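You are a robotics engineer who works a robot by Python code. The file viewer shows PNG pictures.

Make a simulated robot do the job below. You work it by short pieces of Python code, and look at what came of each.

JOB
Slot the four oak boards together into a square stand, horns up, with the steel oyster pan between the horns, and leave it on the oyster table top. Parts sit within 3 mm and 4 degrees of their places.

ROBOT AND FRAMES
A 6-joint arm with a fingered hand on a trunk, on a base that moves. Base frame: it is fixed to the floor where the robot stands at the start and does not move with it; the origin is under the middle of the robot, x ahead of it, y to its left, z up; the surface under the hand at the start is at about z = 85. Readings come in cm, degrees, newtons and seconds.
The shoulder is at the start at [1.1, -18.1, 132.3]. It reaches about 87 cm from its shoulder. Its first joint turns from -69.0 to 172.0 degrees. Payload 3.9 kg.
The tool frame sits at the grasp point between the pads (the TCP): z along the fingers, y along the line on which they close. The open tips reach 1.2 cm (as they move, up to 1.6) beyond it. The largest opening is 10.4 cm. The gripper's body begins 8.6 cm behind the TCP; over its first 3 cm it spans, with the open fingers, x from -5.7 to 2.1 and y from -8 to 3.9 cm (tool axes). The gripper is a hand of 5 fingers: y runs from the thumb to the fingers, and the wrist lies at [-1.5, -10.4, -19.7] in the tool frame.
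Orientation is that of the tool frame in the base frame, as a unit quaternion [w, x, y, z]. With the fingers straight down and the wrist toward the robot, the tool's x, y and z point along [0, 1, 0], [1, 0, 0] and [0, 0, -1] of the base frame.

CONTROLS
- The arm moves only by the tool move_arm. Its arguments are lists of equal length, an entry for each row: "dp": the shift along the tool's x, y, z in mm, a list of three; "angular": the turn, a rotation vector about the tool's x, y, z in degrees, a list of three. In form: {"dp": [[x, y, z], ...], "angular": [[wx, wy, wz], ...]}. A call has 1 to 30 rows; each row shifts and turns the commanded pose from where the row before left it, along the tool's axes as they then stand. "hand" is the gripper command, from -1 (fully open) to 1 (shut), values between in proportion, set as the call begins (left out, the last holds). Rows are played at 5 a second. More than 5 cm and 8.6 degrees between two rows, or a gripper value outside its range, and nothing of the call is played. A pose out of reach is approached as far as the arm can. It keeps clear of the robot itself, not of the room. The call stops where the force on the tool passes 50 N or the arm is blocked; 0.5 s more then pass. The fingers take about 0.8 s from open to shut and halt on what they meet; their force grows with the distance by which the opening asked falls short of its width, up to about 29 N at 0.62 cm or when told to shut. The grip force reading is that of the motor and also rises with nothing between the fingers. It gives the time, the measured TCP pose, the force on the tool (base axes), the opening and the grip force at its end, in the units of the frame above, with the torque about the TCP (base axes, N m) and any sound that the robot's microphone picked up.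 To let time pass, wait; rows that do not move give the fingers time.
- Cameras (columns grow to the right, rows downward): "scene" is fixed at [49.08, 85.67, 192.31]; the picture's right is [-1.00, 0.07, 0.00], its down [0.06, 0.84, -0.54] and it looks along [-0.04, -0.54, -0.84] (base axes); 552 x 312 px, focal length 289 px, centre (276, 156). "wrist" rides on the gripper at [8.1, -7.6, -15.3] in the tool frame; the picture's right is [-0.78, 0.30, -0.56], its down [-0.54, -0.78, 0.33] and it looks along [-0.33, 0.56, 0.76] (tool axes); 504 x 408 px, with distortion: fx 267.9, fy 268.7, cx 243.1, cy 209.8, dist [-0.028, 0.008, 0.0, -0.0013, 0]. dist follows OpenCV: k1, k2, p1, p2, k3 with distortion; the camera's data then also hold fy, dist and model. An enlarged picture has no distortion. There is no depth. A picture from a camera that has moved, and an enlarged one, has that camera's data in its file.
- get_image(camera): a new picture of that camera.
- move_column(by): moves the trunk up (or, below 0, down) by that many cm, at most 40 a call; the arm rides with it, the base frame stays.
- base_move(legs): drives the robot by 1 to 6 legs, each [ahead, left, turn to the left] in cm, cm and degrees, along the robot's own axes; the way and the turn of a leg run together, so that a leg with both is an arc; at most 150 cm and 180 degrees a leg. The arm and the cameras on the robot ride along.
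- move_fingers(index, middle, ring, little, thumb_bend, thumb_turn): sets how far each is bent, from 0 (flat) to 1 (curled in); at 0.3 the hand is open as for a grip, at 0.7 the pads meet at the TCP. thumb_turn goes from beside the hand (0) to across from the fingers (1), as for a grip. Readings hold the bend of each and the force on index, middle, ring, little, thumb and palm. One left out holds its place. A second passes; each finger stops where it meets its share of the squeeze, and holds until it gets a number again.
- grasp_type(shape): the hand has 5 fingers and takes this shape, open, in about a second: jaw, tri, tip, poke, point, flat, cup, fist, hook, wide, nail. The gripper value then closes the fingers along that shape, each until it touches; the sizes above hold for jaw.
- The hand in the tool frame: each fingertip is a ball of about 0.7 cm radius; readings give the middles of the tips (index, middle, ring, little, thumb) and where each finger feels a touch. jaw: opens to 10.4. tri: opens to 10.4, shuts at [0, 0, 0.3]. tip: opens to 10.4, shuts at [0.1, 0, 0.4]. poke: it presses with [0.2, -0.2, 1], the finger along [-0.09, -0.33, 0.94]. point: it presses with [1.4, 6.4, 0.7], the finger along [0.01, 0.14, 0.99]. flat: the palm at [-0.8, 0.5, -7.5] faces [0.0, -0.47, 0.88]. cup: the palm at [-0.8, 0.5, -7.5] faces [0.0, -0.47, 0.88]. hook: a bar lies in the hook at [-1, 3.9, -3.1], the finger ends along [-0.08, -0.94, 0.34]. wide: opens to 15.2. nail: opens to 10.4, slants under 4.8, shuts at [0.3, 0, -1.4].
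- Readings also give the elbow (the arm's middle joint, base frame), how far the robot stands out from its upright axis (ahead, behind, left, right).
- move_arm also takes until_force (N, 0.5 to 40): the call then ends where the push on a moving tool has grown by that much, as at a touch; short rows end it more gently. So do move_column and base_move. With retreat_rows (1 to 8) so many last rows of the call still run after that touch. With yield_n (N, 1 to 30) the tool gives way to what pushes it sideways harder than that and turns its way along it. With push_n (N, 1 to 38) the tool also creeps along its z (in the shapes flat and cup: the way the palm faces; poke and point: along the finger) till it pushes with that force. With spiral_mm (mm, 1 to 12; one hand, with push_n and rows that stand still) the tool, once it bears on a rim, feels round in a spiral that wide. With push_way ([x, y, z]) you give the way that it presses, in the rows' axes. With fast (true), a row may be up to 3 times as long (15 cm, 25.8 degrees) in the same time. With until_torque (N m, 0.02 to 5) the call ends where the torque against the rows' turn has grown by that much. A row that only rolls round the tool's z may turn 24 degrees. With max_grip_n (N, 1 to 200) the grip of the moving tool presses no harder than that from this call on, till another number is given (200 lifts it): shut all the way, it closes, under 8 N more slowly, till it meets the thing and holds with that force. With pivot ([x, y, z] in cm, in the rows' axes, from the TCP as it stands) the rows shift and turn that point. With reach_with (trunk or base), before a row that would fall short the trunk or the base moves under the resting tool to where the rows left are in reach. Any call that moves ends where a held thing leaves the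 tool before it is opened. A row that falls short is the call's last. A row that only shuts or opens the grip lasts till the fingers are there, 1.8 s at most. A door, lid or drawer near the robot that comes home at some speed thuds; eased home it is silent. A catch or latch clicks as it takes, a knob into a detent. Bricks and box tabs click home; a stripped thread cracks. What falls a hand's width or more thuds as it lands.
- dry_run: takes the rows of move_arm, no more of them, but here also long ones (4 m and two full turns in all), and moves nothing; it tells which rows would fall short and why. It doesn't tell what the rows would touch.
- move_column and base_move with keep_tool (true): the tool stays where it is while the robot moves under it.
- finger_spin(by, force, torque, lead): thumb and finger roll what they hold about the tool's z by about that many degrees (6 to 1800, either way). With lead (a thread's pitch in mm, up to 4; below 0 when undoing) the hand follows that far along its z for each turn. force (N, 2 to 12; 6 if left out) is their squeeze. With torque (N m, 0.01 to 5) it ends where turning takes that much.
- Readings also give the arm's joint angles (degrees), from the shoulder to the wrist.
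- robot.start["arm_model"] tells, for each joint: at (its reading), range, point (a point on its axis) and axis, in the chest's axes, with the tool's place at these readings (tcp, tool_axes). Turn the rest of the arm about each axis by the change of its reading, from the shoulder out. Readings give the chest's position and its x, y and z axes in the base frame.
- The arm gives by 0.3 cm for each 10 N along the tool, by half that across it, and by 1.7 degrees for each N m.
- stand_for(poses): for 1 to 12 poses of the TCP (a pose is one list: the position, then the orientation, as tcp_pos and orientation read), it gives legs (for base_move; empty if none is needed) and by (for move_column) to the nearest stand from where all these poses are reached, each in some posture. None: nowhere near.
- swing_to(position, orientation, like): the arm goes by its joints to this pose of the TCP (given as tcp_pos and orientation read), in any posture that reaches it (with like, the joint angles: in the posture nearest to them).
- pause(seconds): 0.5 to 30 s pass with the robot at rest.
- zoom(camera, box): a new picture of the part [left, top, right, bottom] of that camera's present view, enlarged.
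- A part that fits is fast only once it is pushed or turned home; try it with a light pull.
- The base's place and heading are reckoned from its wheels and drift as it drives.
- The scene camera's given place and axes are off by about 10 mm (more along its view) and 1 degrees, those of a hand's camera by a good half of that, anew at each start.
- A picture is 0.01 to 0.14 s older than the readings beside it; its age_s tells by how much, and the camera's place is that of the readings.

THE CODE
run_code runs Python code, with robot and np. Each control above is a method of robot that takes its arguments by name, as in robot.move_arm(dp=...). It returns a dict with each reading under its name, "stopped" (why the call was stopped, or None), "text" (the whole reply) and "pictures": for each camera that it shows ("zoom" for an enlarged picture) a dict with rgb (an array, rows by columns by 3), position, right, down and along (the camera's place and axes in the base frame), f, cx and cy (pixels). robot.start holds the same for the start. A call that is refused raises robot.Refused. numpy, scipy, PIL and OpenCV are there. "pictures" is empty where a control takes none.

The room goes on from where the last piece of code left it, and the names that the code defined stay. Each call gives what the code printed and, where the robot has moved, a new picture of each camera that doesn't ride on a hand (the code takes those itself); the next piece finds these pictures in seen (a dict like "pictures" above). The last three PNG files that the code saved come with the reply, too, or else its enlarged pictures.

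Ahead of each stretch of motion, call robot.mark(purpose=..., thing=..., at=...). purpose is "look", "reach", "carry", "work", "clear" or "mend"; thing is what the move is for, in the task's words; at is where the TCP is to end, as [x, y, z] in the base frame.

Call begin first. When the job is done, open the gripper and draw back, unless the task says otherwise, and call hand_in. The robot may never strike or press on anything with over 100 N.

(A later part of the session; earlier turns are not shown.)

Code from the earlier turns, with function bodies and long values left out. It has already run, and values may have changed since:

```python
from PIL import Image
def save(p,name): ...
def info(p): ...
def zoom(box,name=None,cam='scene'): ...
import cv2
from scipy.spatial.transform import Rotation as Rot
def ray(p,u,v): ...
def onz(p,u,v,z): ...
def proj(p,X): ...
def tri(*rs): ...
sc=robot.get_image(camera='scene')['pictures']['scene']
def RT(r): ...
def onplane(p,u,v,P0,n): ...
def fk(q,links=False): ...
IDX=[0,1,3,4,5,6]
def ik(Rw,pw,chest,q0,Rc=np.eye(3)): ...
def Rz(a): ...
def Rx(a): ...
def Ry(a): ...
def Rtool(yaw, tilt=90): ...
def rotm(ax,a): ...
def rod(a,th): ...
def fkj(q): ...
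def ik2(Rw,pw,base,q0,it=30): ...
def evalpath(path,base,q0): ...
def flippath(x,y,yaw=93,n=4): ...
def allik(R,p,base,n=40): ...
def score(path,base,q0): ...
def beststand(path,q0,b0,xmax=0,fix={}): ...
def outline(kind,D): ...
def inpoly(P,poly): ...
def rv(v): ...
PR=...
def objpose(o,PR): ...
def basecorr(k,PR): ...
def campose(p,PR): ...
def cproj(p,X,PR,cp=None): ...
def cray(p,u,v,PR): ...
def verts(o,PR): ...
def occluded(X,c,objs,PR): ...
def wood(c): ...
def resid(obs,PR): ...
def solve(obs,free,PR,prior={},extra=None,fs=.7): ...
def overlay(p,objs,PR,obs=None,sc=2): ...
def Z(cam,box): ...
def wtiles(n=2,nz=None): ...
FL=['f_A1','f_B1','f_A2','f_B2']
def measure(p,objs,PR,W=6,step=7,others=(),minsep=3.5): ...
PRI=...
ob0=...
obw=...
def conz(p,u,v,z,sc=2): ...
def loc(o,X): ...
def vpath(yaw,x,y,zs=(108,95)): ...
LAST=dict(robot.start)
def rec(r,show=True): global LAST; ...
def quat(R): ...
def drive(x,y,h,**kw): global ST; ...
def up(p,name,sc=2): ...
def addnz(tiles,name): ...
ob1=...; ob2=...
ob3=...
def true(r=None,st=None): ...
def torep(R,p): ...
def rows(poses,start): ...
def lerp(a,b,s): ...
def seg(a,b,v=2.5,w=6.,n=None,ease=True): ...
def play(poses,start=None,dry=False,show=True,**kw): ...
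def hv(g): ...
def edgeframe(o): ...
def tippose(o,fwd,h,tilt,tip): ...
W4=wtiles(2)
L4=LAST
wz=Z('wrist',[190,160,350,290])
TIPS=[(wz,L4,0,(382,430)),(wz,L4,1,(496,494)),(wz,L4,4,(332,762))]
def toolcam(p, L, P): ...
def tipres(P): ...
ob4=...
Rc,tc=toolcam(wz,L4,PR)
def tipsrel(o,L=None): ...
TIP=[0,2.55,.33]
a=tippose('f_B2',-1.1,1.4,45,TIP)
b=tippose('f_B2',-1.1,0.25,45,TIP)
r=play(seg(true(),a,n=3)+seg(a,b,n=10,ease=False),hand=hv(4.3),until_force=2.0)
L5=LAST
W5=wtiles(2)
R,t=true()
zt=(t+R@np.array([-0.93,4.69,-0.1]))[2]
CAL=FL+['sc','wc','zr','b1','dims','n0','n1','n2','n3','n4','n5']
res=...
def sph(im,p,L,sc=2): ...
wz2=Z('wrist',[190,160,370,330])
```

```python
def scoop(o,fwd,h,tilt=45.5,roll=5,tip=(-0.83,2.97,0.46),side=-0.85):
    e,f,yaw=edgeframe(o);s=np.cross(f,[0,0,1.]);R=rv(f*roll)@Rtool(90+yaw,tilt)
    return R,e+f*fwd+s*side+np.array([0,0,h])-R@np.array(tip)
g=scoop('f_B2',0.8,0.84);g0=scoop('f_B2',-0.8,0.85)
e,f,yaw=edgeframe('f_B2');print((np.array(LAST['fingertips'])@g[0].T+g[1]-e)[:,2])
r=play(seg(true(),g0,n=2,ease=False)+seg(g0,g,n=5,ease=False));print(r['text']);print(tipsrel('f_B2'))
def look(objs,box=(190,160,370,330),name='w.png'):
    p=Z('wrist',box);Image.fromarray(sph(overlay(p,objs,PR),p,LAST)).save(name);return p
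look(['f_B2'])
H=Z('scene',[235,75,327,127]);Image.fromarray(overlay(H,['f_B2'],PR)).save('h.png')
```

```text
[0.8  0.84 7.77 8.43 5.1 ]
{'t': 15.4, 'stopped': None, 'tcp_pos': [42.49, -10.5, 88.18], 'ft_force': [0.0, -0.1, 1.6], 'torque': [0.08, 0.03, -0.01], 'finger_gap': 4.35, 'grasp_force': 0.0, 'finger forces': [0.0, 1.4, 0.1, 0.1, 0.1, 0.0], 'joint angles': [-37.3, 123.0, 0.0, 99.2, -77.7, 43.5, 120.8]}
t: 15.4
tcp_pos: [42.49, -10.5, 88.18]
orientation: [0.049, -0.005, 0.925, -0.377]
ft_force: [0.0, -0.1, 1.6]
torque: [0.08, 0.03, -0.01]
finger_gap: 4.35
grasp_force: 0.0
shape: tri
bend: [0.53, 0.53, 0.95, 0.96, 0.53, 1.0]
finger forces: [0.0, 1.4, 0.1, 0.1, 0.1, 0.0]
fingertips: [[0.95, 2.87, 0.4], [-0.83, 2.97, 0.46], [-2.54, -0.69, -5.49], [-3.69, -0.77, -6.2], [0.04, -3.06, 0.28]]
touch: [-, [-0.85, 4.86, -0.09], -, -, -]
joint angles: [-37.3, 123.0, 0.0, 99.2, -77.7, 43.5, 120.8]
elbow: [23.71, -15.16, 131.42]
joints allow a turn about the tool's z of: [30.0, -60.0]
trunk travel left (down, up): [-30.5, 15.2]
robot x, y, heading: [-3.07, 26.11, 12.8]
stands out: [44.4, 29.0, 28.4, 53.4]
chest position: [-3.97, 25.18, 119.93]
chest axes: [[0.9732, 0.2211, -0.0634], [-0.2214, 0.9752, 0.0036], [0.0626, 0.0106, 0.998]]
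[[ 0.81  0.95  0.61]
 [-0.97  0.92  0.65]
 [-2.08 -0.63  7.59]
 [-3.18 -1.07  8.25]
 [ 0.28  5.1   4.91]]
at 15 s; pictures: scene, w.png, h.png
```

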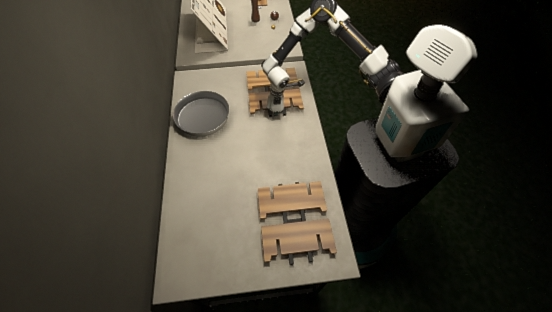

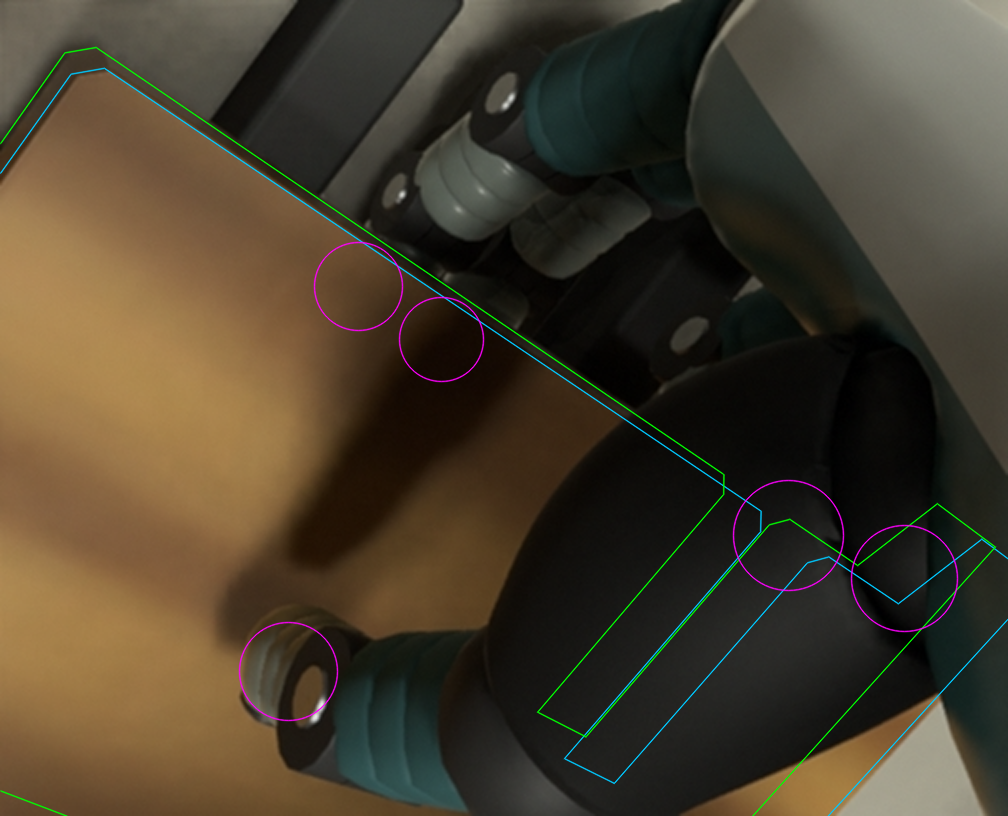

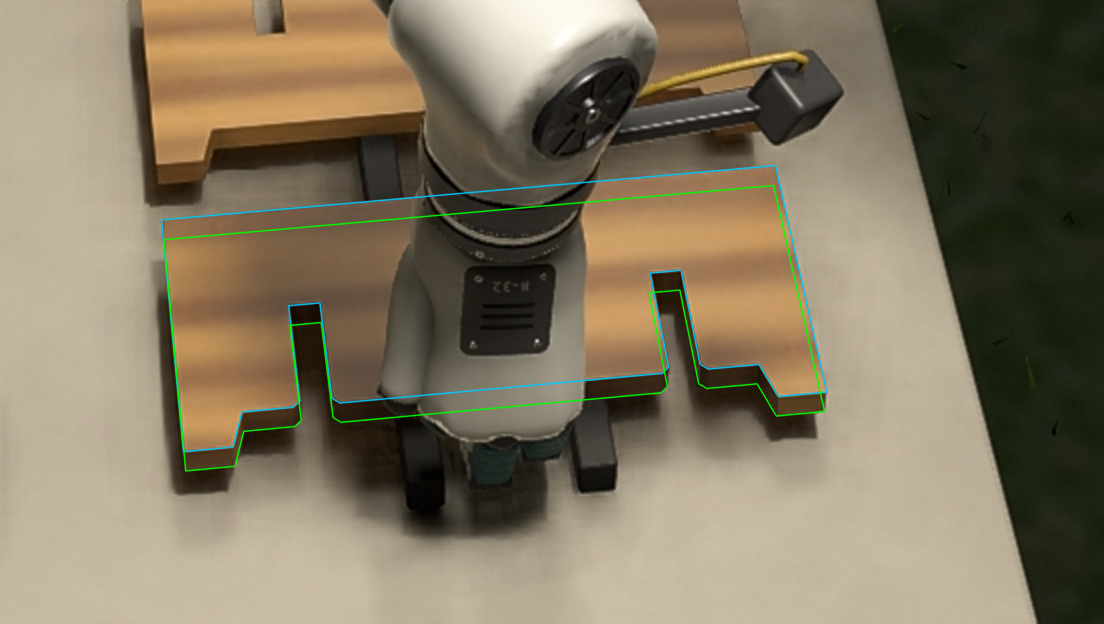

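```python
def sm(x): x=np.clip(x,0,1);return 3*x*x-2*x**3
def flip(o,d0=0.9,bend=80,n=15,tip=(-0.83,2.97,0.46),side=-0.9,extra=0.75):
    e,f,yaw=edgeframe(o);s=np.cross(f,[0,0,1.]);U=np.array([0,0,1.]);H=11.0;P=e+f*H+U*1.6;out=[]
    for k in range(1,n+1):
        u=k/n;u=.4*u+.6*sm(u);b=bend*u;th=45.5+44.5*sm(u*.5+.0)*2*1.0 if False else 45.5+44.5*u
        d=d0+.7*np.radians(b-(th-45.5))+extra*sm((b-58)/(bend-58));br=np.radians(b)
        F=P+(H-d)*(-f*np.cos(br)+U*np.sin(br))+.72*(-f*np.sin(br)-U*np.cos(br))+s*side
        R=rv(f*5*(1-sm(u*1.3)))@Rtool(90+yaw,th);out.append((R,F-R@np.array(tip)))
    return out
fp=flip('f_B2');print(np.array([p for R,p in fp]));print(play(fp,dry=True))
robot.mark(purpose='work',thing='tip the first oak board upright',at=fp[-1][1].round(1).tolist())
r=play(fp);print(r['text']);CMD=fp[-1]
look([],(60,100,400,400))
H=Z('scene',[235,62,327,114]);up(H,'h.png')
```

```text
[[ 42.53 -10.69  88.84]
 [ 42.54 -10.8   89.45]
 [ 42.57 -11.    90.2 ]
 [ 42.61 -11.32  91.05]
 [ 42.66 -11.76  91.95]
 [ 42.72 -12.35  92.86]
 [ 42.78 -13.07  93.72]
 [ 42.85 -13.9   94.51]
 [ 42.91 -14.81  95.18]
 [ 42.96 -15.76  95.72]
 [ 43.   -16.76  96.02]
 [ 43.05 -17.73  96.05]
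 [ 43.09 -18.56  95.98]
 [ 43.12 -19.2   95.92]
 [ 43.13 -19.63  95.91]]
every row is in reach
fingertips at the last pose, as now bent (base frame): [[42.0, -16.6, 95.5], [43.8, -16.5, 95.6], [45.5, -20.0, 101.5], [46.7, -20.0, 102.2], [43.2, -22.4, 95.7]]
{'t': 18.8, 'stopped': None, 'tcp_pos': [43.21, -19.45, 95.95], 'ft_force': [-0.5, 0.5, 0.6], 'torque': [0.03, 0.02, 0.01], 'finger_gap': 4.47, 'grasp_force': 0.1, 'finger forces': [0.1, 0.0, 0.0, 0.0, 0.0, 0.0], 'joint angles': [-24.2, 97.9, 0.0, 61.1, -35.2, 85.0, 61.2]}
t: 18.8
tcp_pos: [43.21, -19.45, 95.95]
orientation: [0.003, -0.025, 1.0, -0.001]
ft_force: [-0.5, 0.5, 0.6]
torque: [0.03, 0.02, 0.01]
finger_gap: 4.47
grasp_force: 0.1
shape: tri
bend: [0.53, 0.53, 0.95, 0.96, 0.53, 1.0]
finger forces: [0.1, 0.0, 0.0, 0.0, 0.0, 0.0]
fingertips: [[0.95, 2.87, 0.4], [-0.83, 2.97, 0.46], [-2.54, -0.69, -5.49], [-3.69, -0.77, -6.2], [0.04, -3.06, 0.28]]
joint angles: [-24.2, 97.9, 0.0, 61.1, -35.2, 85.0, 61.2]
elbow: [15.54, -21.84, 122.55]
joints allow a turn about the tool's z of: [0.0, -180.0]
trunk travel left (down, up): [-30.5, 15.2]
robot x, y, heading: [-3.07, 26.11, 12.8]
stands out: [41.3, 29.0, 28.4, 74.2]
chest position: [-4.06, 25.07, 120.06]
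chest axes: [[0.9732, 0.2212, -0.0629], [-0.2213, 0.9752, 0.0047], [0.0624, 0.0094, 0.998]]
at 19 s; pictures: scene, w.png, h.png
```

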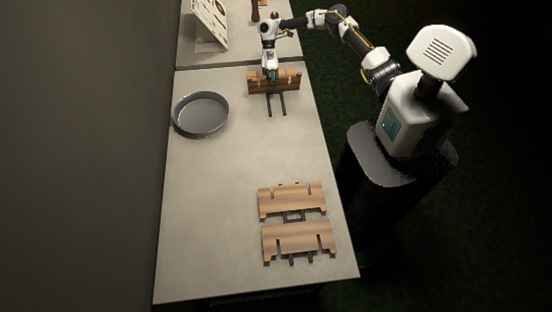

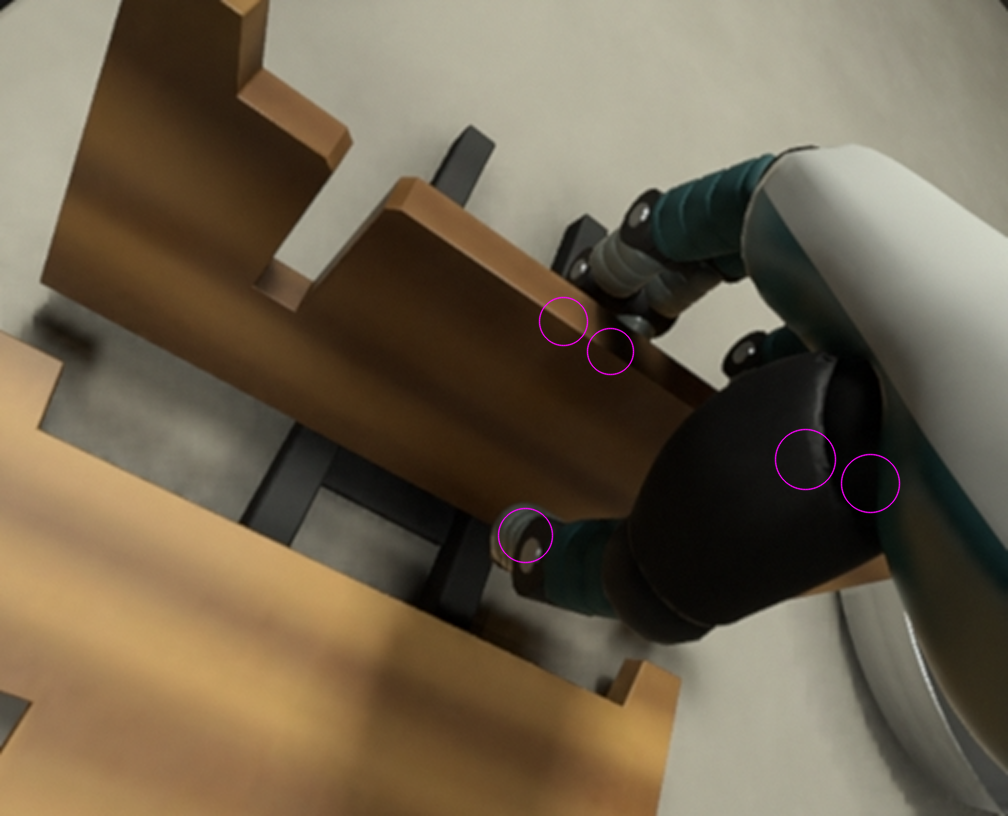

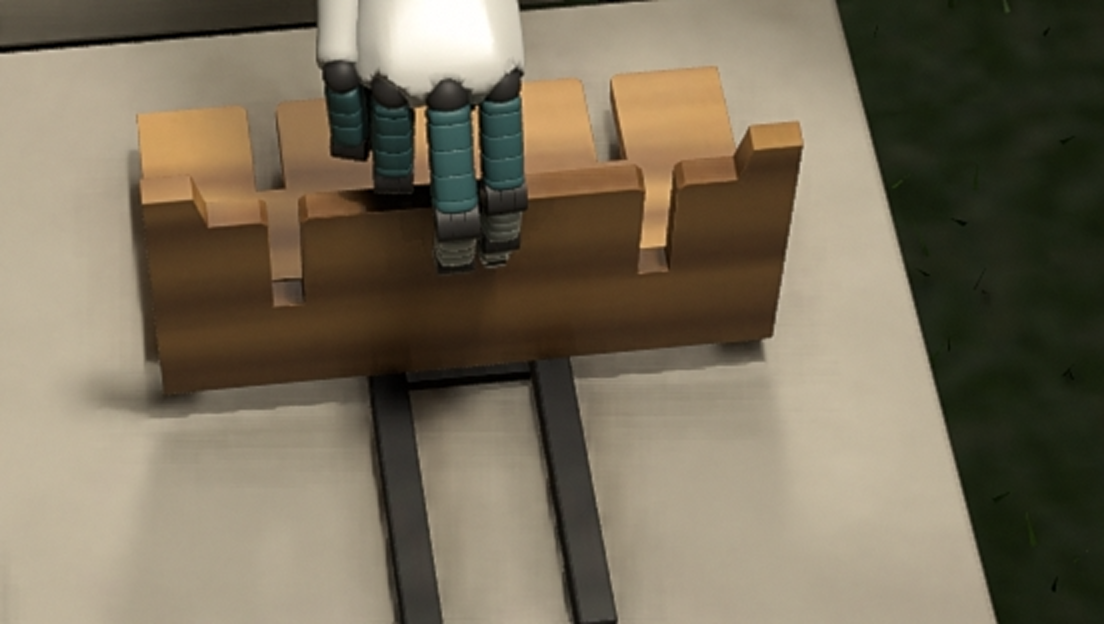

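```python
def setp(name,R,t): PR[name]=np.r_[t,Rot.from_matrix(R).as_rotvec(degrees=True)]
def sbox(X,half=46):
    p=dict(sc);p['cam']='scene';u=cproj(p,X,PR)[0];return [u[0]-half,u[1]-half*26/46,u[0]+half,u[1]+half*26/46]
NV=[10]
def views(X):
    NV[0]+=1;n='n%d'%NV[0];w=wtiles(2);addnz(w,n);return [Z('scene',sbox(X))],w,n
def fit(objs,S,Wt,n,free,Ws=(14,8,4,3),extra=None,others=()):
    for W in Ws:
        ob=sum([measure(p,objs,PR,W,step=8,others=others) for p in S],[])+sum([measure(p,objs,PR,W*1.5 if W>4 else W,step=12,others=others) for p in Wt],[])
        res=solve(ob,free+([n] if (W<5 and n) else []),PR,PRI,fs=max(.7,W/4),extra=extra)
    print('fit',res[:2],[ (p['cam'][0],o,len(rw)) for p,o,rw in ob]);
    for k in res[2]: print('  ',k,PR[k],res[2][k])
    return ob
def mosaic(Wt,objs,ob=None):
    t=[overlay(p,objs,PR,ob,sc=1) for p in Wt];return np.vstack([np.hstack(t[:2]),np.hstack(t[2:])])
def show(S,Wt,objs,ob=None):
    Image.fromarray(overlay(S[0],objs,PR,ob)).save('s.png');Image.fromarray(mosaic(Wt,objs,ob)).save('w.png')
def leanpose(o,b):
    e,f,yaw=edgeframe(o);R=Rz(yaw)@Rx(b-90);P=e+f*11+np.array([0,0,1.6]);return R,P-R@np.array([0,.6,0])
def inhand(o):
    R,t=objpose(o,PR);Rt,tt=true();Rr=Rt.T@R
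    print('  board euler',Rot.from_matrix(R).as_euler('ZXY',degrees=True),'origin',t,' TCP in board',R.T@(tt-t),' tool z in board',R.T@Rt[:,2],'tool x',R.T@Rt[:,0])
    return Rr,Rt.T@(t-tt)
setp('p_B2',*leanpose('f_B2',80))
S,Wt,n=views(PR['p_B2'][:3]+[0,0,6]);ob=fit(['p_B2','f_A2'],S,Wt,n,['p_B2']);show(S,Wt,['p_B2','f_A2'],ob);inhand('p_B2')
KEEP=[(ob,['p_B2x',n])];PR['p_B2x']=PR['p_B2'].copy();KEEP[0]=([(p,'p_B2x' if o=='p_B2' else o,rw) for p,o,rw in ob],['p_B2x',n])
print(leanpose('f_B2',80)[1])
```

```text
fit (337, np.float64(0.18838541254760344)) [('s', 'p_B2', 103), ('s', 'f_A2', 39), ('w', 'p_B2', 74), ('w', 'p_B2', 32), ('w', 'f_A2', 53), ('w', 'p_B2', 19), ('w', 'f_A2', 17)]
   p_B2 [ 43.08 -19.58  86.91  -9.87  -0.26   2.87] [0.01 0.01 0.01 0.09 0.07 0.06]
   n11 [ 0.02  0.05 -0.02  0.01  0.04  0.03] [0.03 0.03 0.02 0.08 0.06 0.04]
  board euler [ 2.88 -9.87 -0.02] origin [ 43.08 -19.58  86.91]  TCP in board [ 0.21 -1.58  8.9 ]  tool z in board [ 0.01  0.17 -0.99] tool x [-1.    0.   -0.01]
[ 43.06 -19.51  86.9 ]
at 19 s; pictures: s.png, w.png
```

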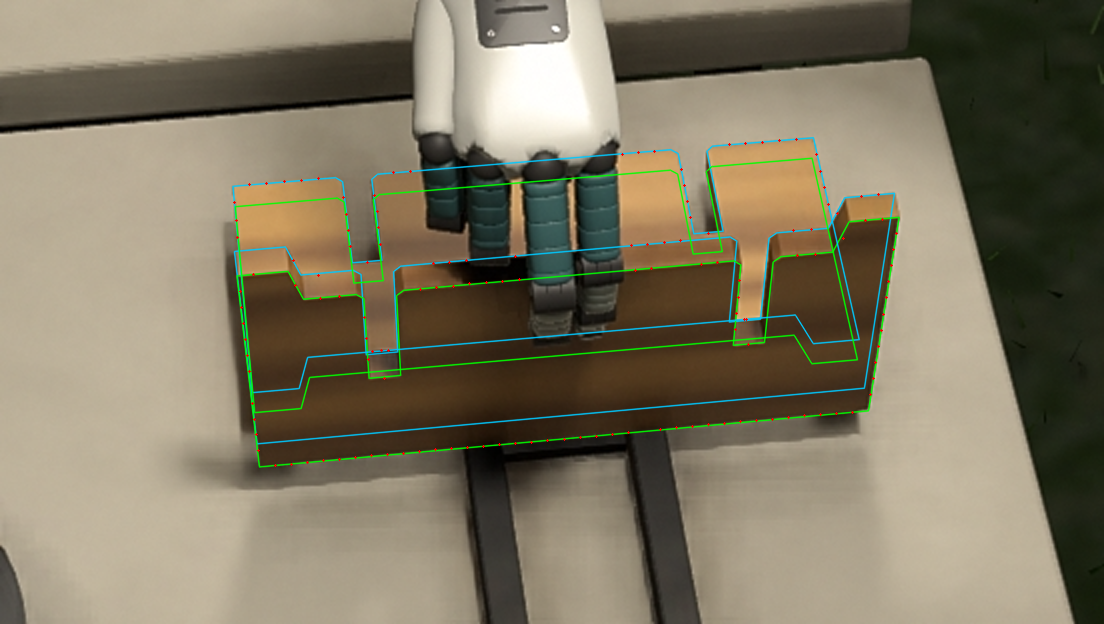

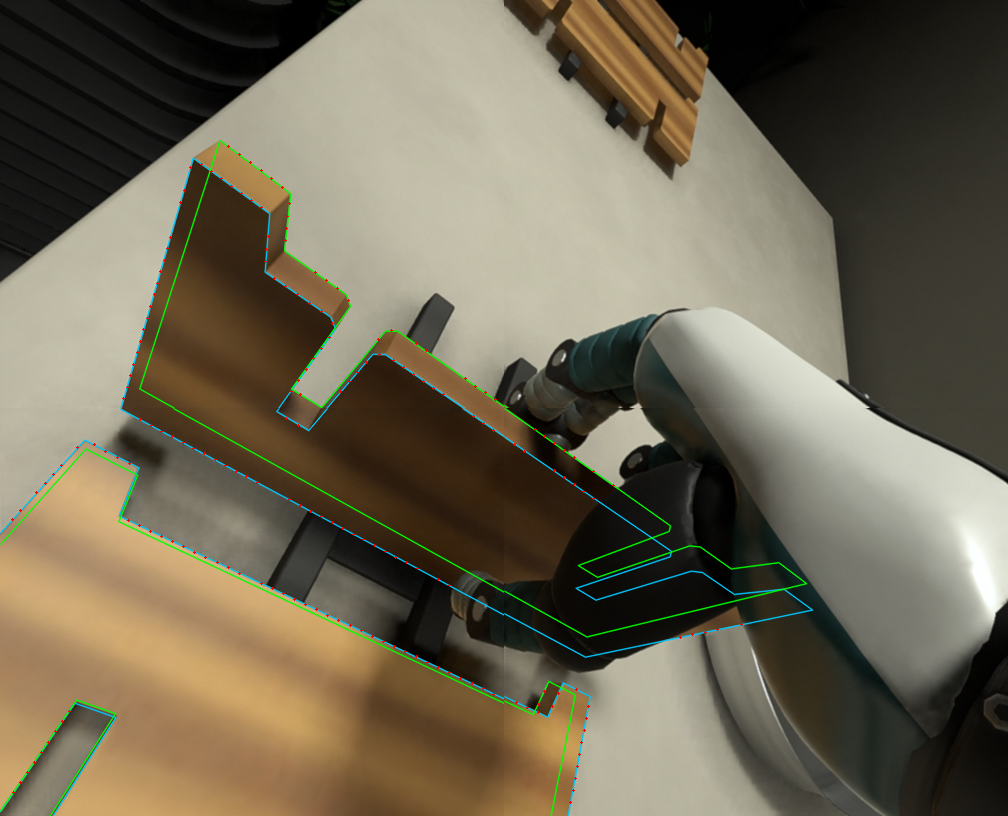

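```python
def still(n): return dict(dp=[[0,0,0]]*n,angular=[[0,0,0]]*n)
robot.mark(purpose='reach',thing='first oak board (slots up)',at=CMD[1].round(1).tolist())
r=rec(robot.move_arm(**still(1),hand=1,max_grip_n=20));print(r['text'])
setp('p_B2',*leanpose('f_B2',89))
S,Wt,n=views(PR['p_B2'][:3]+[0,0,6]);ob=fit(['p_B2','f_A2'],S,Wt,n,['p_B2']);show(S,Wt,['p_B2','f_A2'],ob);G=inhand('p_B2')
```

```text
{'t': 22.2, 'stopped': None, 'tcp_pos': [43.05, -19.47, 96.01], 'ft_force': [0.0, 0.8, 0.0], 'torque': [0.03, 0.03, 0.01], 'finger_gap': 0.62, 'grasp_force': 20.8, 'finger forces': [10.7, 8.4, 0.1, 0.0, 19.0, 0.1], 'joint angles': [-22.9, 97.1, 0.0, 61.4, -36.6, 85.4, 61.9]}
t: 22.2
tcp_pos: [43.05, -19.47, 96.01]
orientation: [0.003, -0.025, 1.0, 0.0]
ft_force: [0.0, 0.8, 0.0]
mean force: [0.15, 0.34, 0.16]
torque: [0.03, 0.03, 0.01]
finger_gap: 0.62
grasp_force: 20.8
shape: tri
bend: [0.67, 0.68, 1.0, 1.0, 0.68, 1.0]
finger forces: [10.7, 8.4, 0.1, 0.0, 19.0, 0.1]
fingertips: [[0.85, 1.0, 0.41], [-0.82, 1.15, 0.28], [-2.54, -0.56, -6.53], [-3.76, -0.65, -6.99], [0.03, -1.13, 0.29]]
touch: [[0.79, 0.6, 0.42], [-0.83, 0.58, 0.34], -, -, [-0.03, -0.61, 0.26]]
joint angles: [-22.9, 97.1, 0.0, 61.4, -36.6, 85.4, 61.9]
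elbow: [15.45, -22.46, 122.21]
joints allow a turn about the tool's z of: [0.0, -180.0]
trunk travel left (down, up): [-30.5, 15.2]
robot x, y, heading: [-3.07, 26.11, 12.8]
stands out: [41.2, 29.0, 28.4, 74.2]
chest position: [-4.05, 25.06, 120.06]
chest axes: [[0.9732, 0.2212, -0.063], [-0.2214, 0.9752, 0.0048], [0.0625, 0.0093, 0.998]]
fit (358, np.float64(0.15412456205985586)) [('s', 'p_B2', 110), ('s', 'f_A2', 34), ('w', 'p_B2', 52), ('w', 'p_B2', 54), ('w', 'f_A2', 54), ('w', 'p_B2', 37), ('w', 'f_A2', 17)]
   p_B2 [ 43.08 -19.66  86.86  -0.42  -0.88   3.95] [0.01 0.01 0.01 0.09 0.07 0.05]
   n12 [-0.08 -0.12  0.07 -0.12  0.05 -0.04] [0.03 0.03 0.02 0.08 0.06 0.04]
  board euler [ 3.95 -0.45 -0.87] origin [ 43.08 -19.66  86.86]  TCP in board [ 0.19 -0.04  9.14]  tool z in board [-0.01  0.01 -1.  ] tool x [-1.    0.02  0.01]
at 22 s; pictures: scene, s.png, w.png
```

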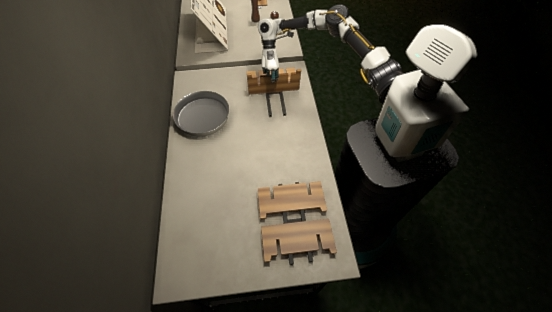

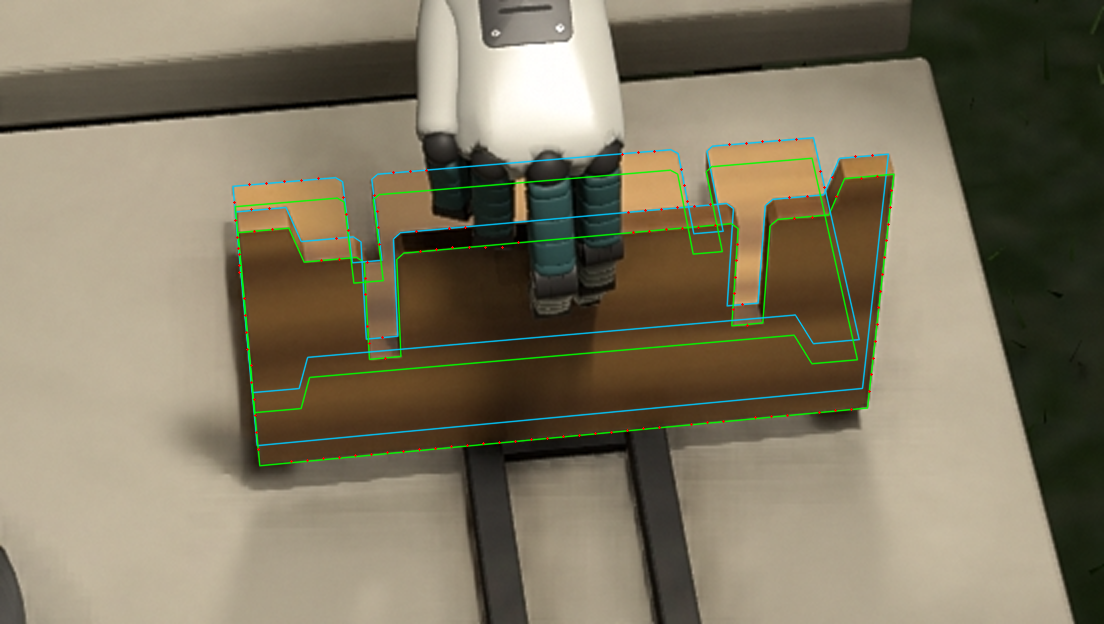

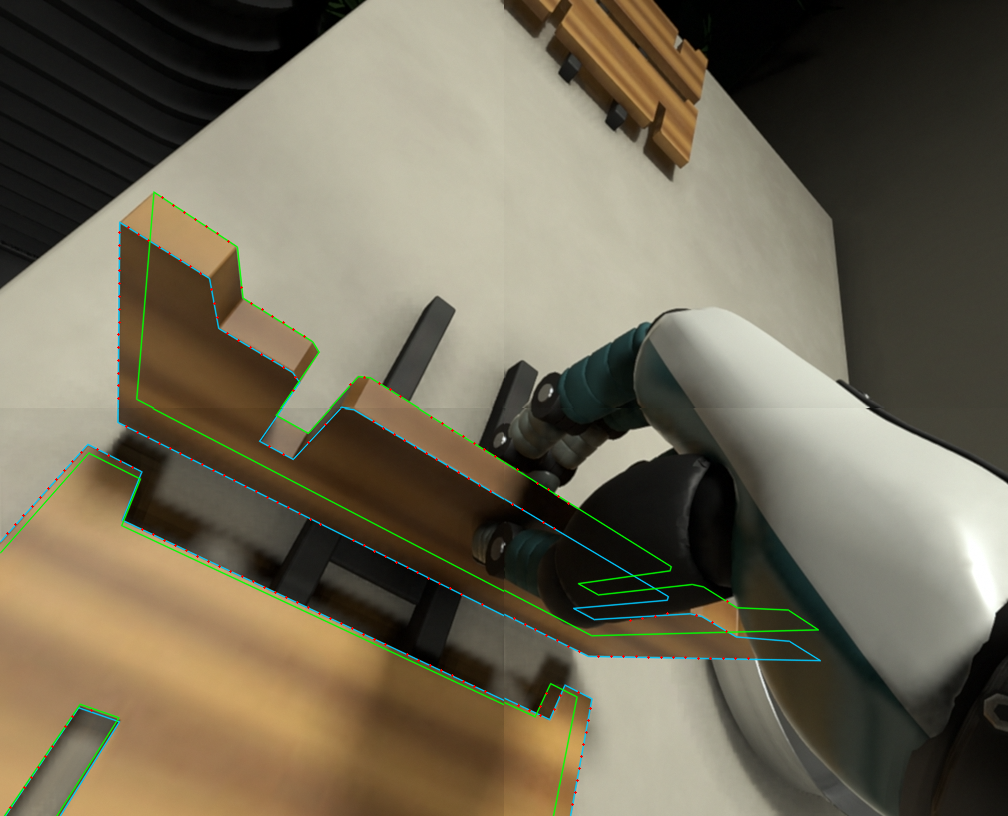

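```python
hd=LAST['robot x, y, heading'];CH_R=Rz(-hd[2])@np.array(LAST['chest axes']).T;CH_T=Rz(-hd[2])@(np.array(LAST['chest position'])-[hd[0],hd[1],0])
def ik2(Rw,pw,base,q0,it=30):
    bx,by,hd,dz=base;Rc=Rz(hd)@CH_R;ch=np.array([bx,by,0])+Rz(hd)@CH_T+[0,0,dz+12]
    Rd=Rc.T@Rw;pd=Rc.T@(pw-ch);q=np.array(q0,float)
    for k in range(it):
        R,p,J,ps=fkj(q);e=np.r_[pd-p,20*cv2.Rodrigues(Rd@R.T)[0].ravel()]
        if np.linalg.norm(e)<.02:break
        d=np.degrees(J.T@np.linalg.solve(J@J.T+.5*np.eye(6),e));m=abs(d).max()
        q[IDX]+=d*min(1,20/m)
    return q,np.linalg.norm(e),ps@Rc.T+ch
B_=(hd[0],hd[1],hd[2],-12)
print(ik2(*RT(LAST),B_,LAST['joint angles'])[0],LAST['joint angles'])
CX,CY,YAW=46.,13.6,2.6
print(score(vpath(92.6,CX,CY-7.5,(100,94)),B_,LAST['joint angles']))
for x in(CX-7.5,CX+7.5):
  for yaw,q0,b0 in ((2.6,[-40,120,0,100,-40,35,140],(-4,65,-20,-12)),(182.6,[-30,120,0,90,-20,80,50],(-2,5,55,-12))):
    b,(mg,qs)=beststand(vpath(yaw,x,CY,(108,101,94)),q0,b0,fix={3:-12},xmax=-1);print(x,yaw,b,round(mg,1));print(np.array(qs).round(0))
```

```text
[-27.52  99.2    0.    59.66 -31.89  84.76  58.9 ] [-22.9, 97.1, 0.0, 61.4, -36.6, 85.4, 61.9]
(np.float64(21.371024570007645), [array([-31.  , 124.5 ,   0.  ,  96.48, -11.73,  50.86,  76.09]), array([-40.22, 125.37,   0.  ,  96.76,  -5.6 ,  44.17,  67.01])])
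38.5 2.6 [ -5.06  74.76  -4.46 -12.  ] 28.7
[[-16. 109.   0.  63. -39.  51. 137.]
 [-24. 106.   0.  66. -36.  42. 132.]
 [-37. 107.   0.  68. -20.  32. 120.]]
38.5 182.6 [ -0.52 -12.71  77.64 -12.  ] 34.3
[[ -9. 113.   0.  99. -32.  81.  75.]
 [-18. 110.   0. 100. -36.  73.  71.]
 [-31. 112.   0. 100. -33.  63.  63.]]
53.5 2.6 [ -4.66  67.64  10.44 -12.  ] 25.8
[[-19. 109.   0.  55. -42.  49. 146.]
 [-26. 106.   0.  58. -38.  40. 143.]
 [-40. 106.   0.  60. -21.  30. 131.]]
53.5 182.6 [ -0.99  -3.8   64.98 -12.  ] 19.4
[[-28. 125.   0.  72. -22.  96.  43.]
 [-36. 123.   0.  74. -22.  87.  39.]
 [-47. 124.   0.  74. -18.  79.  34.]]
at 22 s; pictures: none, as the robot has not moved
```

```python
from scipy.interpolate import CubicSpline, PchipInterpolator
def smooth(way,v=3.0,w=7.,n=None):
    # flowing path through poses
    P=np.array([p for R,p in way]);R0=way[0][0]
    Wv=np.array([Rot.from_matrix(R@R0.T).as_rotvec() for R,p in way])
    d=np.maximum(np.linalg.norm(np.diff(P,axis=0),axis=1)/v,np.degrees(np.linalg.norm(np.diff(Wv,axis=0),axis=1))/w)+.3
    T=np.r_[0,np.cumsum(d)];n=n or int(np.ceil(T[-1]*1.25))
    s=np.arange(1,n+1)/n;s=(.5*s+.5*sm(s))*T[-1]
    fp=PchipInterpolator(T,P);fw=PchipInterpolator(T,Wv)
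    return [(Rot.from_rotvec(fw(x)).as_matrix()@R0,fp(x)) for x in s]
def toolfor(Rb,tb,G): 
    R=Rb@G[0].T;return R,tb-R@G[1]
ZT=PR['zr'][0]-2.2;PR['zt']=np.array([ZT]);RS=Rz(YAW);C=np.array([CX,CY,ZT]);UP=np.array([0,0,1.])
goalB2=(RS,C+RS@np.array([0,-7.5,0]))
cur=true();g=toolfor(goalB2[0],goalB2[1]+UP*1.0,G)
way=[cur,(cur[0],cur[1]+[0,.5,2.8]),(g[0],g[1]+[-.4,-4,3.2]),g]
ps=smooth(way,v=2.8);print(len(ps),play(ps,dry=True))
robot.mark(purpose='carry',thing='first oak board (slots up)',at=(g[1]-UP).round(1).tolist())
r=play(ps);CMD=g;print(true()[1],g[1])
Rt,tt=true();setp('p_B2',Rt@G[0],tt+Rt@G[1])
S,Wt,n=views(PR['p_B2'][:3]+[0,0,6]);ob=fit(['p_B2','f_A1','f_B1'],S,Wt,n,['p_B2']);show(S,Wt,['p_B2','f_A1','f_B1'],ob);G=inhand('p_B2');print(goalB2[1])
```

```text
15 every row is in reach
fingertips at the last pose, as now bent (base frame): [[45.5, 7.3, 94.8], [47.2, 7.4, 94.9], [48.9, 5.8, 101.6], [50.1, 5.8, 102.1], [46.4, 5.2, 94.9]]
{'t': 26.4, 'stopped': None, 'tcp_pos': [46.41, 6.36, 95.31], 'ft_force': [0.3, -0.2, -2.0], 'torque': [0.0, 0.02, 0.0], 'finger_gap': 0.63, 'grasp_force': 19.6, 'finger forces': [9.5, 9.0, 0.0, 0.0, 18.3, 0.1], 'joint angles': [-38.3, 125.9, 0.0, 97.1, -6.0, 45.2, 70.0]}
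[46.54  6.2  95.31] [46.53  6.08 95.34]
fit (384, np.float64(0.20334804023055897)) [('s', 'p_B2', 117), ('w', 'p_B2', 56), ('w', 'f_A1', 33), ('w', 'f_B1', 5), ('w', 'f_A1', 40), ('w', 'f_B1', 38), ('w', 'p_B2', 59), ('w', 'p_B2', 36)]
   p_B2 [46.48  5.87 86.08 -1.45 -0.43  1.37] [0.02 0.02 0.02 0.06 0.07 0.04]
   n13 [-0.07 -0.04  0.03 -0.04  0.04  0.04] [0.02 0.03 0.03 0.04 0.06 0.04]
  board euler [ 1.36 -1.46 -0.41] origin [46.48  5.87 86.08]  TCP in board [0.14 0.1  9.24]  tool z in board [-0.02  0.03 -1.  ] tool x [-1.   -0.    0.02]
[46.34  6.11 85.2 ]
at 26 s; pictures: scene, s.png, w.png
```

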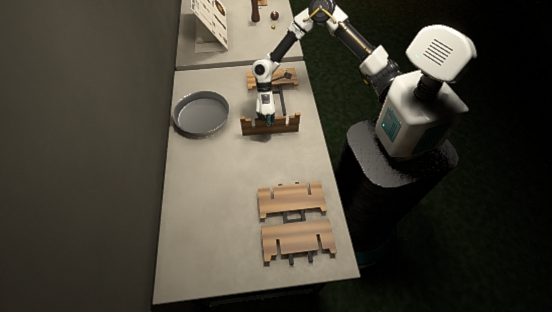

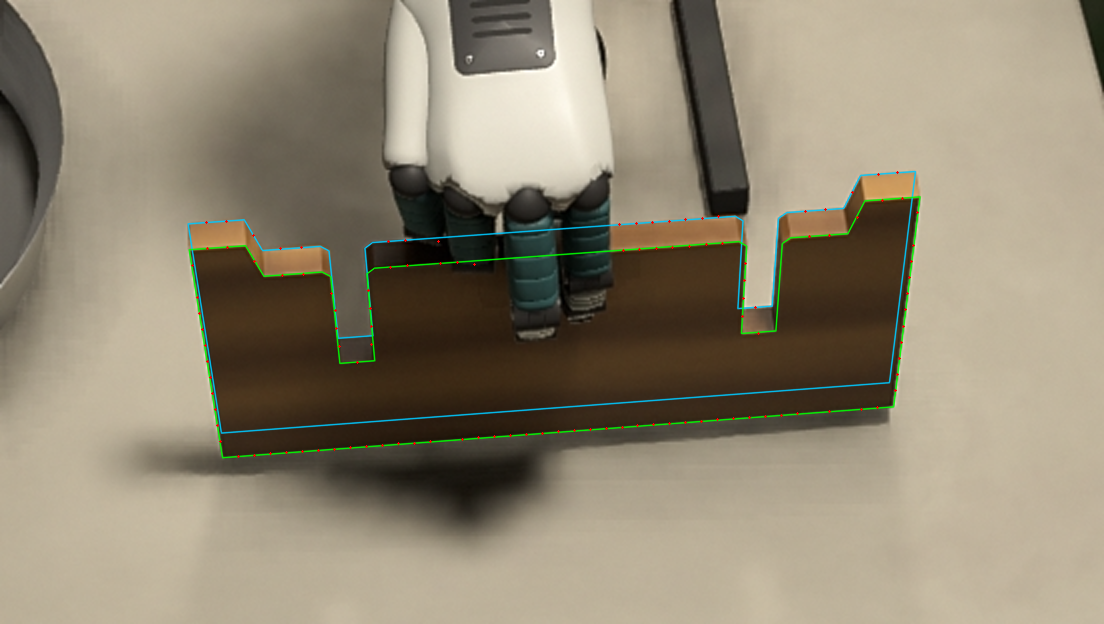

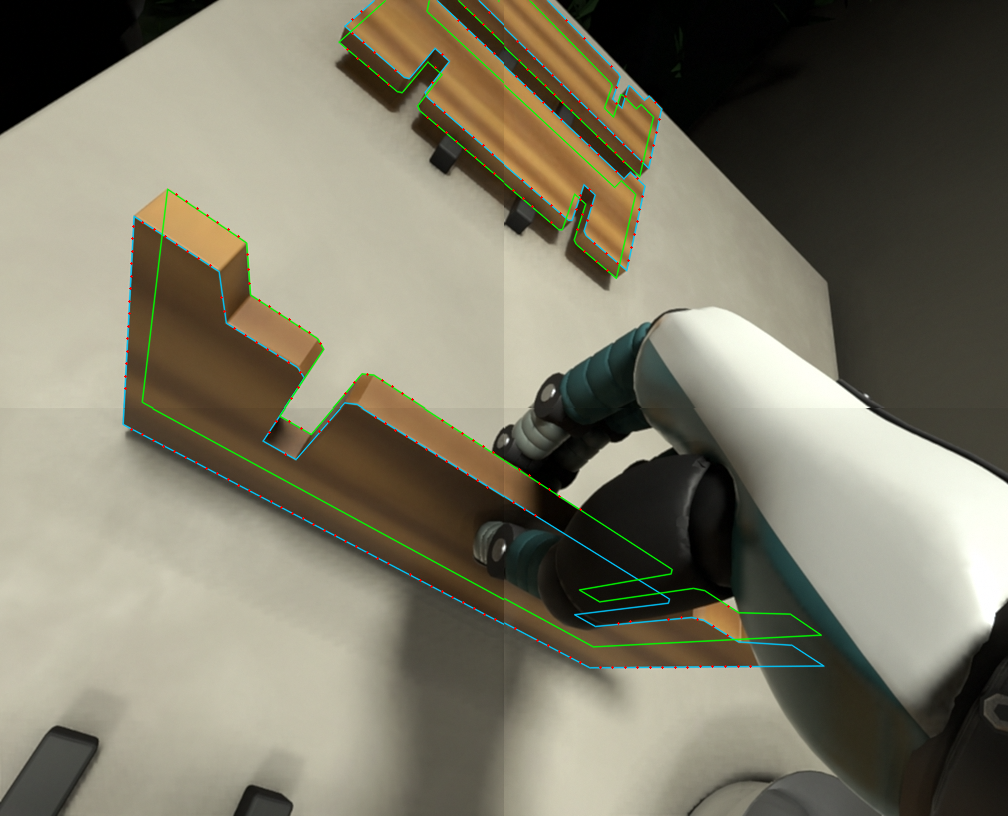

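```python
a=toolfor(goalB2[0],goalB2[1]+UP*0.35,G);b=toolfor(goalB2[0],goalB2[1]-UP*0.15,G)
r=play(seg(true(),a,n=3,ease=False)+seg(a,b,n=4,ease=False),until_force=3.0);print(r['text'])
Rt,tt=true();setp('p_B2',Rt@G[0],tt+Rt@G[1])
S,Wt,n=views(PR['p_B2'][:3]+[0,0,6]);ob=fit(['p_B2','f_A1','f_B1'],S,Wt,n,['p_B2'],Ws=(6,4,3));G=inhand('p_B2');print(goalB2[1])
```

```text
{'t': 28.3, 'stopped': None, 'tcp_pos': [46.3, 6.33, 94.19], 'ft_force': [0.2, 0.6, -2.9], 'torque': [0.02, -0.01, -0.03], 'finger_gap': 0.64, 'grasp_force': 19.8, 'finger forces': [9.4, 9.0, 0.0, 0.0, 18.5, 0.1], 'joint angles': [-40.7, 126.3, 0.0, 96.4, -2.8, 46.0, 65.7]}
t: 28.3
tcp_pos: [46.3, 6.33, 94.19]
orientation: [-0.011, -0.026, 0.999, 0.016]
ft_force: [0.2, 0.6, -2.9]
torque: [0.02, -0.01, -0.03]
finger_gap: 0.64
grasp_force: 19.8
shape: tri
bend: [0.67, 0.68, 1.0, 1.0, 0.67, 1.0]
finger forces: [9.4, 9.0, 0.0, 0.0, 18.5, 0.1]
fingertips: [[0.72, 0.97, 0.38], [-1.03, 1.05, 0.25], [-2.46, -0.43, -6.54], [-3.76, -0.65, -6.99], [-0.07, -1.11, 0.28]]
touch: [[0.67, 0.55, 0.35], [-0.93, 0.54, 0.29], -, -, [-0.05, -0.62, 0.31]]
joint angles: [-40.7, 126.3, 0.0, 96.4, -2.8, 46.0, 65.7]
elbow: [25.11, -13.76, 131.68]
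joints allow a turn about the tool's z of: [40.0, -50.0]
trunk travel left (down, up): [-30.5, 15.2]
robot x, y, heading: [-3.07, 26.11, 12.8]
stands out: [50.2, 29.0, 28.4, 52.9]
chest position: [-3.89, 25.07, 119.95]
chest axes: [[0.9731, 0.2211, -0.0639], [-0.2213, 0.9752, 0.0038], [0.0632, 0.0105, 0.9979]]
fit (391, np.float64(0.2064363842413286)) [('s', 'p_B2', 110), ('w', 'p_B2', 54), ('w', 'f_A1', 38), ('w', 'f_B1', 5), ('w', 'f_A1', 44), ('w', 'f_B1', 45), ('w', 'p_B2', 60), ('w', 'p_B2', 35)]
   p_B2 [46.27  6.16 85.03 -0.05 -0.01  2.74] [0.02 0.02 0.02 0.06 0.07 0.04]
   n14 [-0.03 -0.06  0.14  0.    0.05  0.03] [0.02 0.03 0.03 0.04 0.06 0.04]
  board euler [ 2.74 -0.05 -0.01] origin [46.27  6.16 85.03]  TCP in board [ 0.16 -0.    9.16]  tool z in board [-0.02  0.03 -1.  ] tool x [-1.   -0.    0.02]
[46.34  6.11 85.2 ]
at 28 s; pictures: scene, 095_zoom.png, 096_zoom.png, 097_zoom.png
```

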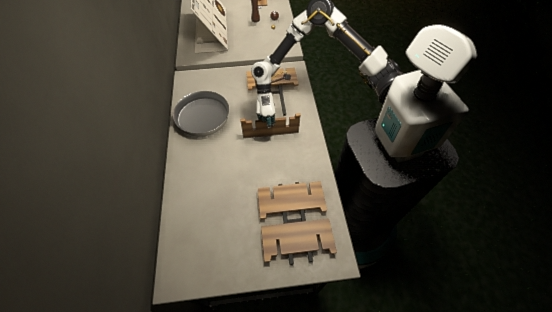

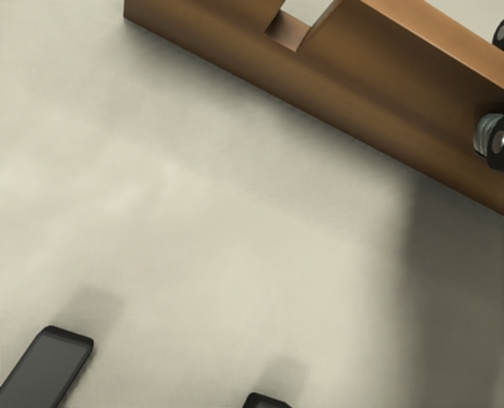

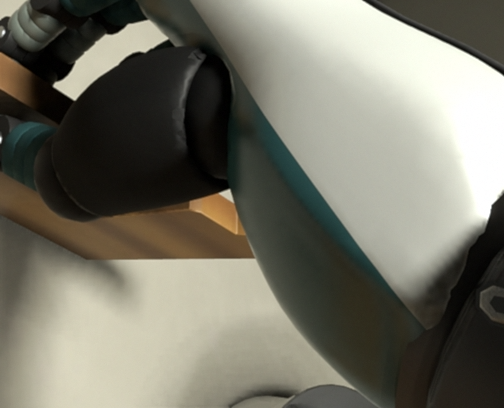

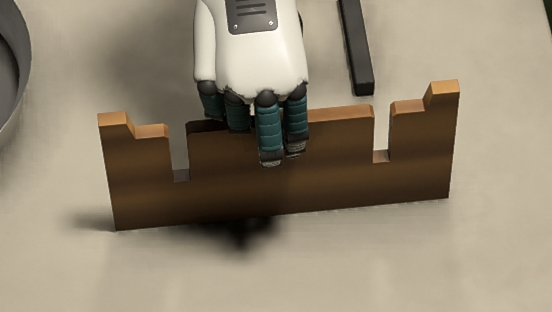

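```python
def down(d,n,**kw):
    R,t=true();return play([(R,t-UP*d*(k+1)/n) for k in range(n)],**kw)
r=down(0.56,8,until_force=2.5);print(r['text'])
Rt,tt=true();setp('p_B2',Rt@G[0],tt+Rt@G[1])
S,Wt,n=views(PR['p_B2'][:3]+[0,0,6]);ob=fit(['p_B2','f_A1','f_B1'],S,Wt,n,['p_B2'],Ws=(6,4,3));G=inhand('p_B2');up(S[0],'s.png',1)
```

```text
{'t': 29.7, 'stopped': "stopped in row 5: the force on the tool changed by as much as was asked; the commanded pose now lies on the row's line, as far along as the tool got", 'tcp_pos': [46.25, 6.35, 94.15], 'ft_force': [0.0, 0.5, -0.5], 'torque': [-0.05, -0.01, 0.0], 'finger_gap': 0.63, 'grasp_force': 19.8, 'finger forces': [9.3, 8.7, 0.0, 0.1, 18.3, 0.1], 'joint angles': [-40.9, 126.4, 0.0, 96.2, -2.4, 46.1, 65.4]}
t: 29.7
tcp_pos: [46.25, 6.35, 94.15]
orientation: [-0.011, -0.025, 0.999, 0.016]
ft_force: [0.0, 0.5, -0.5]
torque: [-0.05, -0.01, 0.0]
finger_gap: 0.63
grasp_force: 19.8
shape: tri
bend: [0.67, 0.68, 1.0, 1.0, 0.68, 1.0]
finger forces: [9.3, 8.7, 0.0, 0.1, 18.3, 0.1]
fingertips: [[0.72, 0.97, 0.38], [-1.03, 1.05, 0.25], [-2.46, -0.43, -6.54], [-3.76, -0.65, -6.99], [-0.07, -1.11, 0.28]]
touch: [[0.67, 0.6, 0.37], [-1.03, 0.62, 0.24], -, -, [-0.06, -0.6, 0.3]]
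joint angles: [-40.9, 126.4, 0.0, 96.2, -2.4, 46.1, 65.4]
elbow: [25.1, -13.67, 131.77]
joints allow a turn about the tool's z of: [40.0, -50.0]
trunk travel left (down, up): [-30.5, 15.2]
robot x, y, heading: [-3.07, 26.11, 12.8]
stands out: [50.3, 29.0, 28.4, 52.9]
chest position: [-3.92, 25.08, 119.95]
chest axes: [[0.9732, 0.2211, -0.0637], [-0.2213, 0.9752, 0.0037], [0.0629, 0.0105, 0.998]]
stopped in row 5: the force on the tool changed by as much as was asked; the commanded pose now lies on the row's line, as far along as the tool got
fit (379, np.float64(0.1819819124381148)) [('s', 'p_B2', 112), ('w', 'p_B2', 54), ('w', 'f_A1', 31), ('w', 'f_B1', 5), ('w', 'f_A1', 44), ('w', 'f_B1', 35), ('w', 'p_B2', 62), ('w', 'p_B2', 36)]
   p_B2 [46.35  6.13 85.02 -0.15 -0.07  2.72] [0.02 0.02 0.02 0.06 0.07 0.04]
   n15 [ 0.02 -0.14  0.1  -0.01  0.09  0.09] [0.02 0.03 0.03 0.04 0.06 0.04]
  board euler [ 2.72 -0.15 -0.07] origin [46.35  6.13 85.02]  TCP in board [0.04 0.03 9.13]  tool z in board [-0.02  0.04 -1.  ] tool x [-1.   -0.    0.02]
at 30 s; pictures: scene, s.png
```

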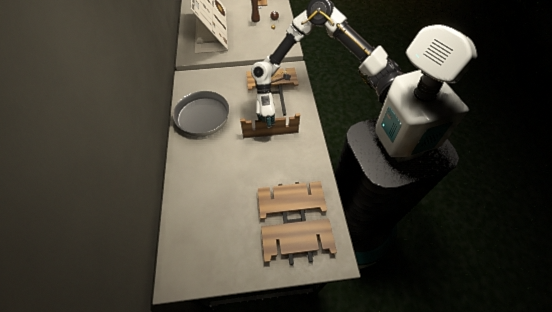

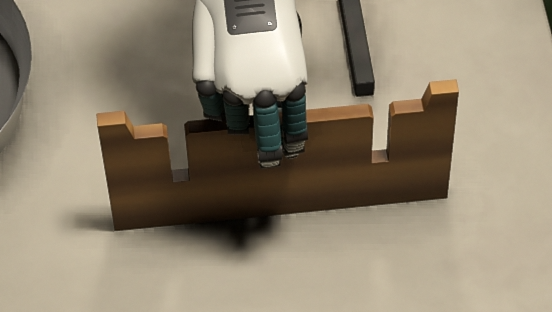

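```python
KEEP.append(([(p,'p_B2y' if o=='p_B2' else o,rw) for p,o,rw in ob],['p_B2y',n]));PR['p_B2y']=PR['p_B2'].copy()
cur=true();g=(Rtool(92.6,70),cur[1]+[-1.5,-3,12])
ps=[cur]*3+smooth([cur,(cur[0],cur[1]+UP*4.5),g],v=2.6)
robot.mark(purpose='clear',thing='first oak board (slots up)',at=g[1].round(1).tolist())
r=play(ps,hand=hv(4.3))
PR['s_B2']=np.array([*PR['p_B2'][:2],2.7]);PR['zt']=np.array([85.02])
S,Wt,n=views(PR['p_B2'][:3]+[0,0,6]);ob=fit(['s_B2','f_A1','f_B1'],S,Wt,n,['s_B2','zt'],Ws=(8,4,3));show(S,Wt,['s_B2','f_A1','f_B1'],ob)
KEEP.append((ob,[n]))
for by,h in ((95,12.8),(85,20),(78,28),(70,35)):
    fp=[scoop('f_B1',-1,1.5)]+flip('f_B1',n=5)
    b,(mg,qs)=beststand(fp,[-40,125,0,98,-70,44,118],(-7,by,h,-12),fix={1:by,3:-12},xmax=-1);print(b,mg,qs[0].round(0),qs[-1].round(0))
```

```text
{'t': 34.0, 'stopped': None, 'tcp_pos': [44.69, 3.37, 106.23], 'ft_force': [0.1, 0.5, 0.9], 'torque': [-0.02, -0.01, 0.0], 'finger_gap': 4.26, 'grasp_force': 0.2, 'finger forces': [0.0, 0.0, 0.0, 0.0, 0.1, 0.0], 'joint angles': [-19.7, 133.7, 0.0, 98.3, -30.4, 57.4, 97.2]}
fit (285, np.float64(0.1871756538668059)) [('s', 's_B2', 129), ('w', 's_B2', 23), ('w', 'f_A1', 8), ('w', 'f_A1', 55), ('w', 'f_B1', 31), ('w', 's_B2', 26), ('w', 's_B2', 13)]
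   zt [84.98] [0.04]
   s_B2 [46.35  6.11  2.67] [0.01 0.03 0.06]
   n16 [ 0.   -0.01 -0.01  0.03  0.07 -0.04] [0.05 0.05 0.05 0.05 0.07 0.04]
[-10.79  95.    17.01 -12.  ] 24.262112557091605 [-38. 123.   0.  93. -72.  45. 117.] [-41. 104.   0.  49. -18.  86.  52.]
[-20.64  85.    29.8  -12.  ] 21.404398394742532 [-45. 126.   0.  81. -60.  45. 116.] [-37. 100.   0.  47. -19.  83.  61.]
[-23.85  78.    35.31 -12.  ] 17.55569473561453 [-48. 129.   0.  77. -53.  45. 118.] [-28.  96.   0.  51. -28.  79.  70.]
[-26.52  70.    40.8  -12.  ] 12.991532299890828 [-53. 134.   0.  72. -45.  46. 119.] [-20.  93.   0.  55. -36.  76.  80.]
at 34 s; pictures: scene, s.png, w.png
```

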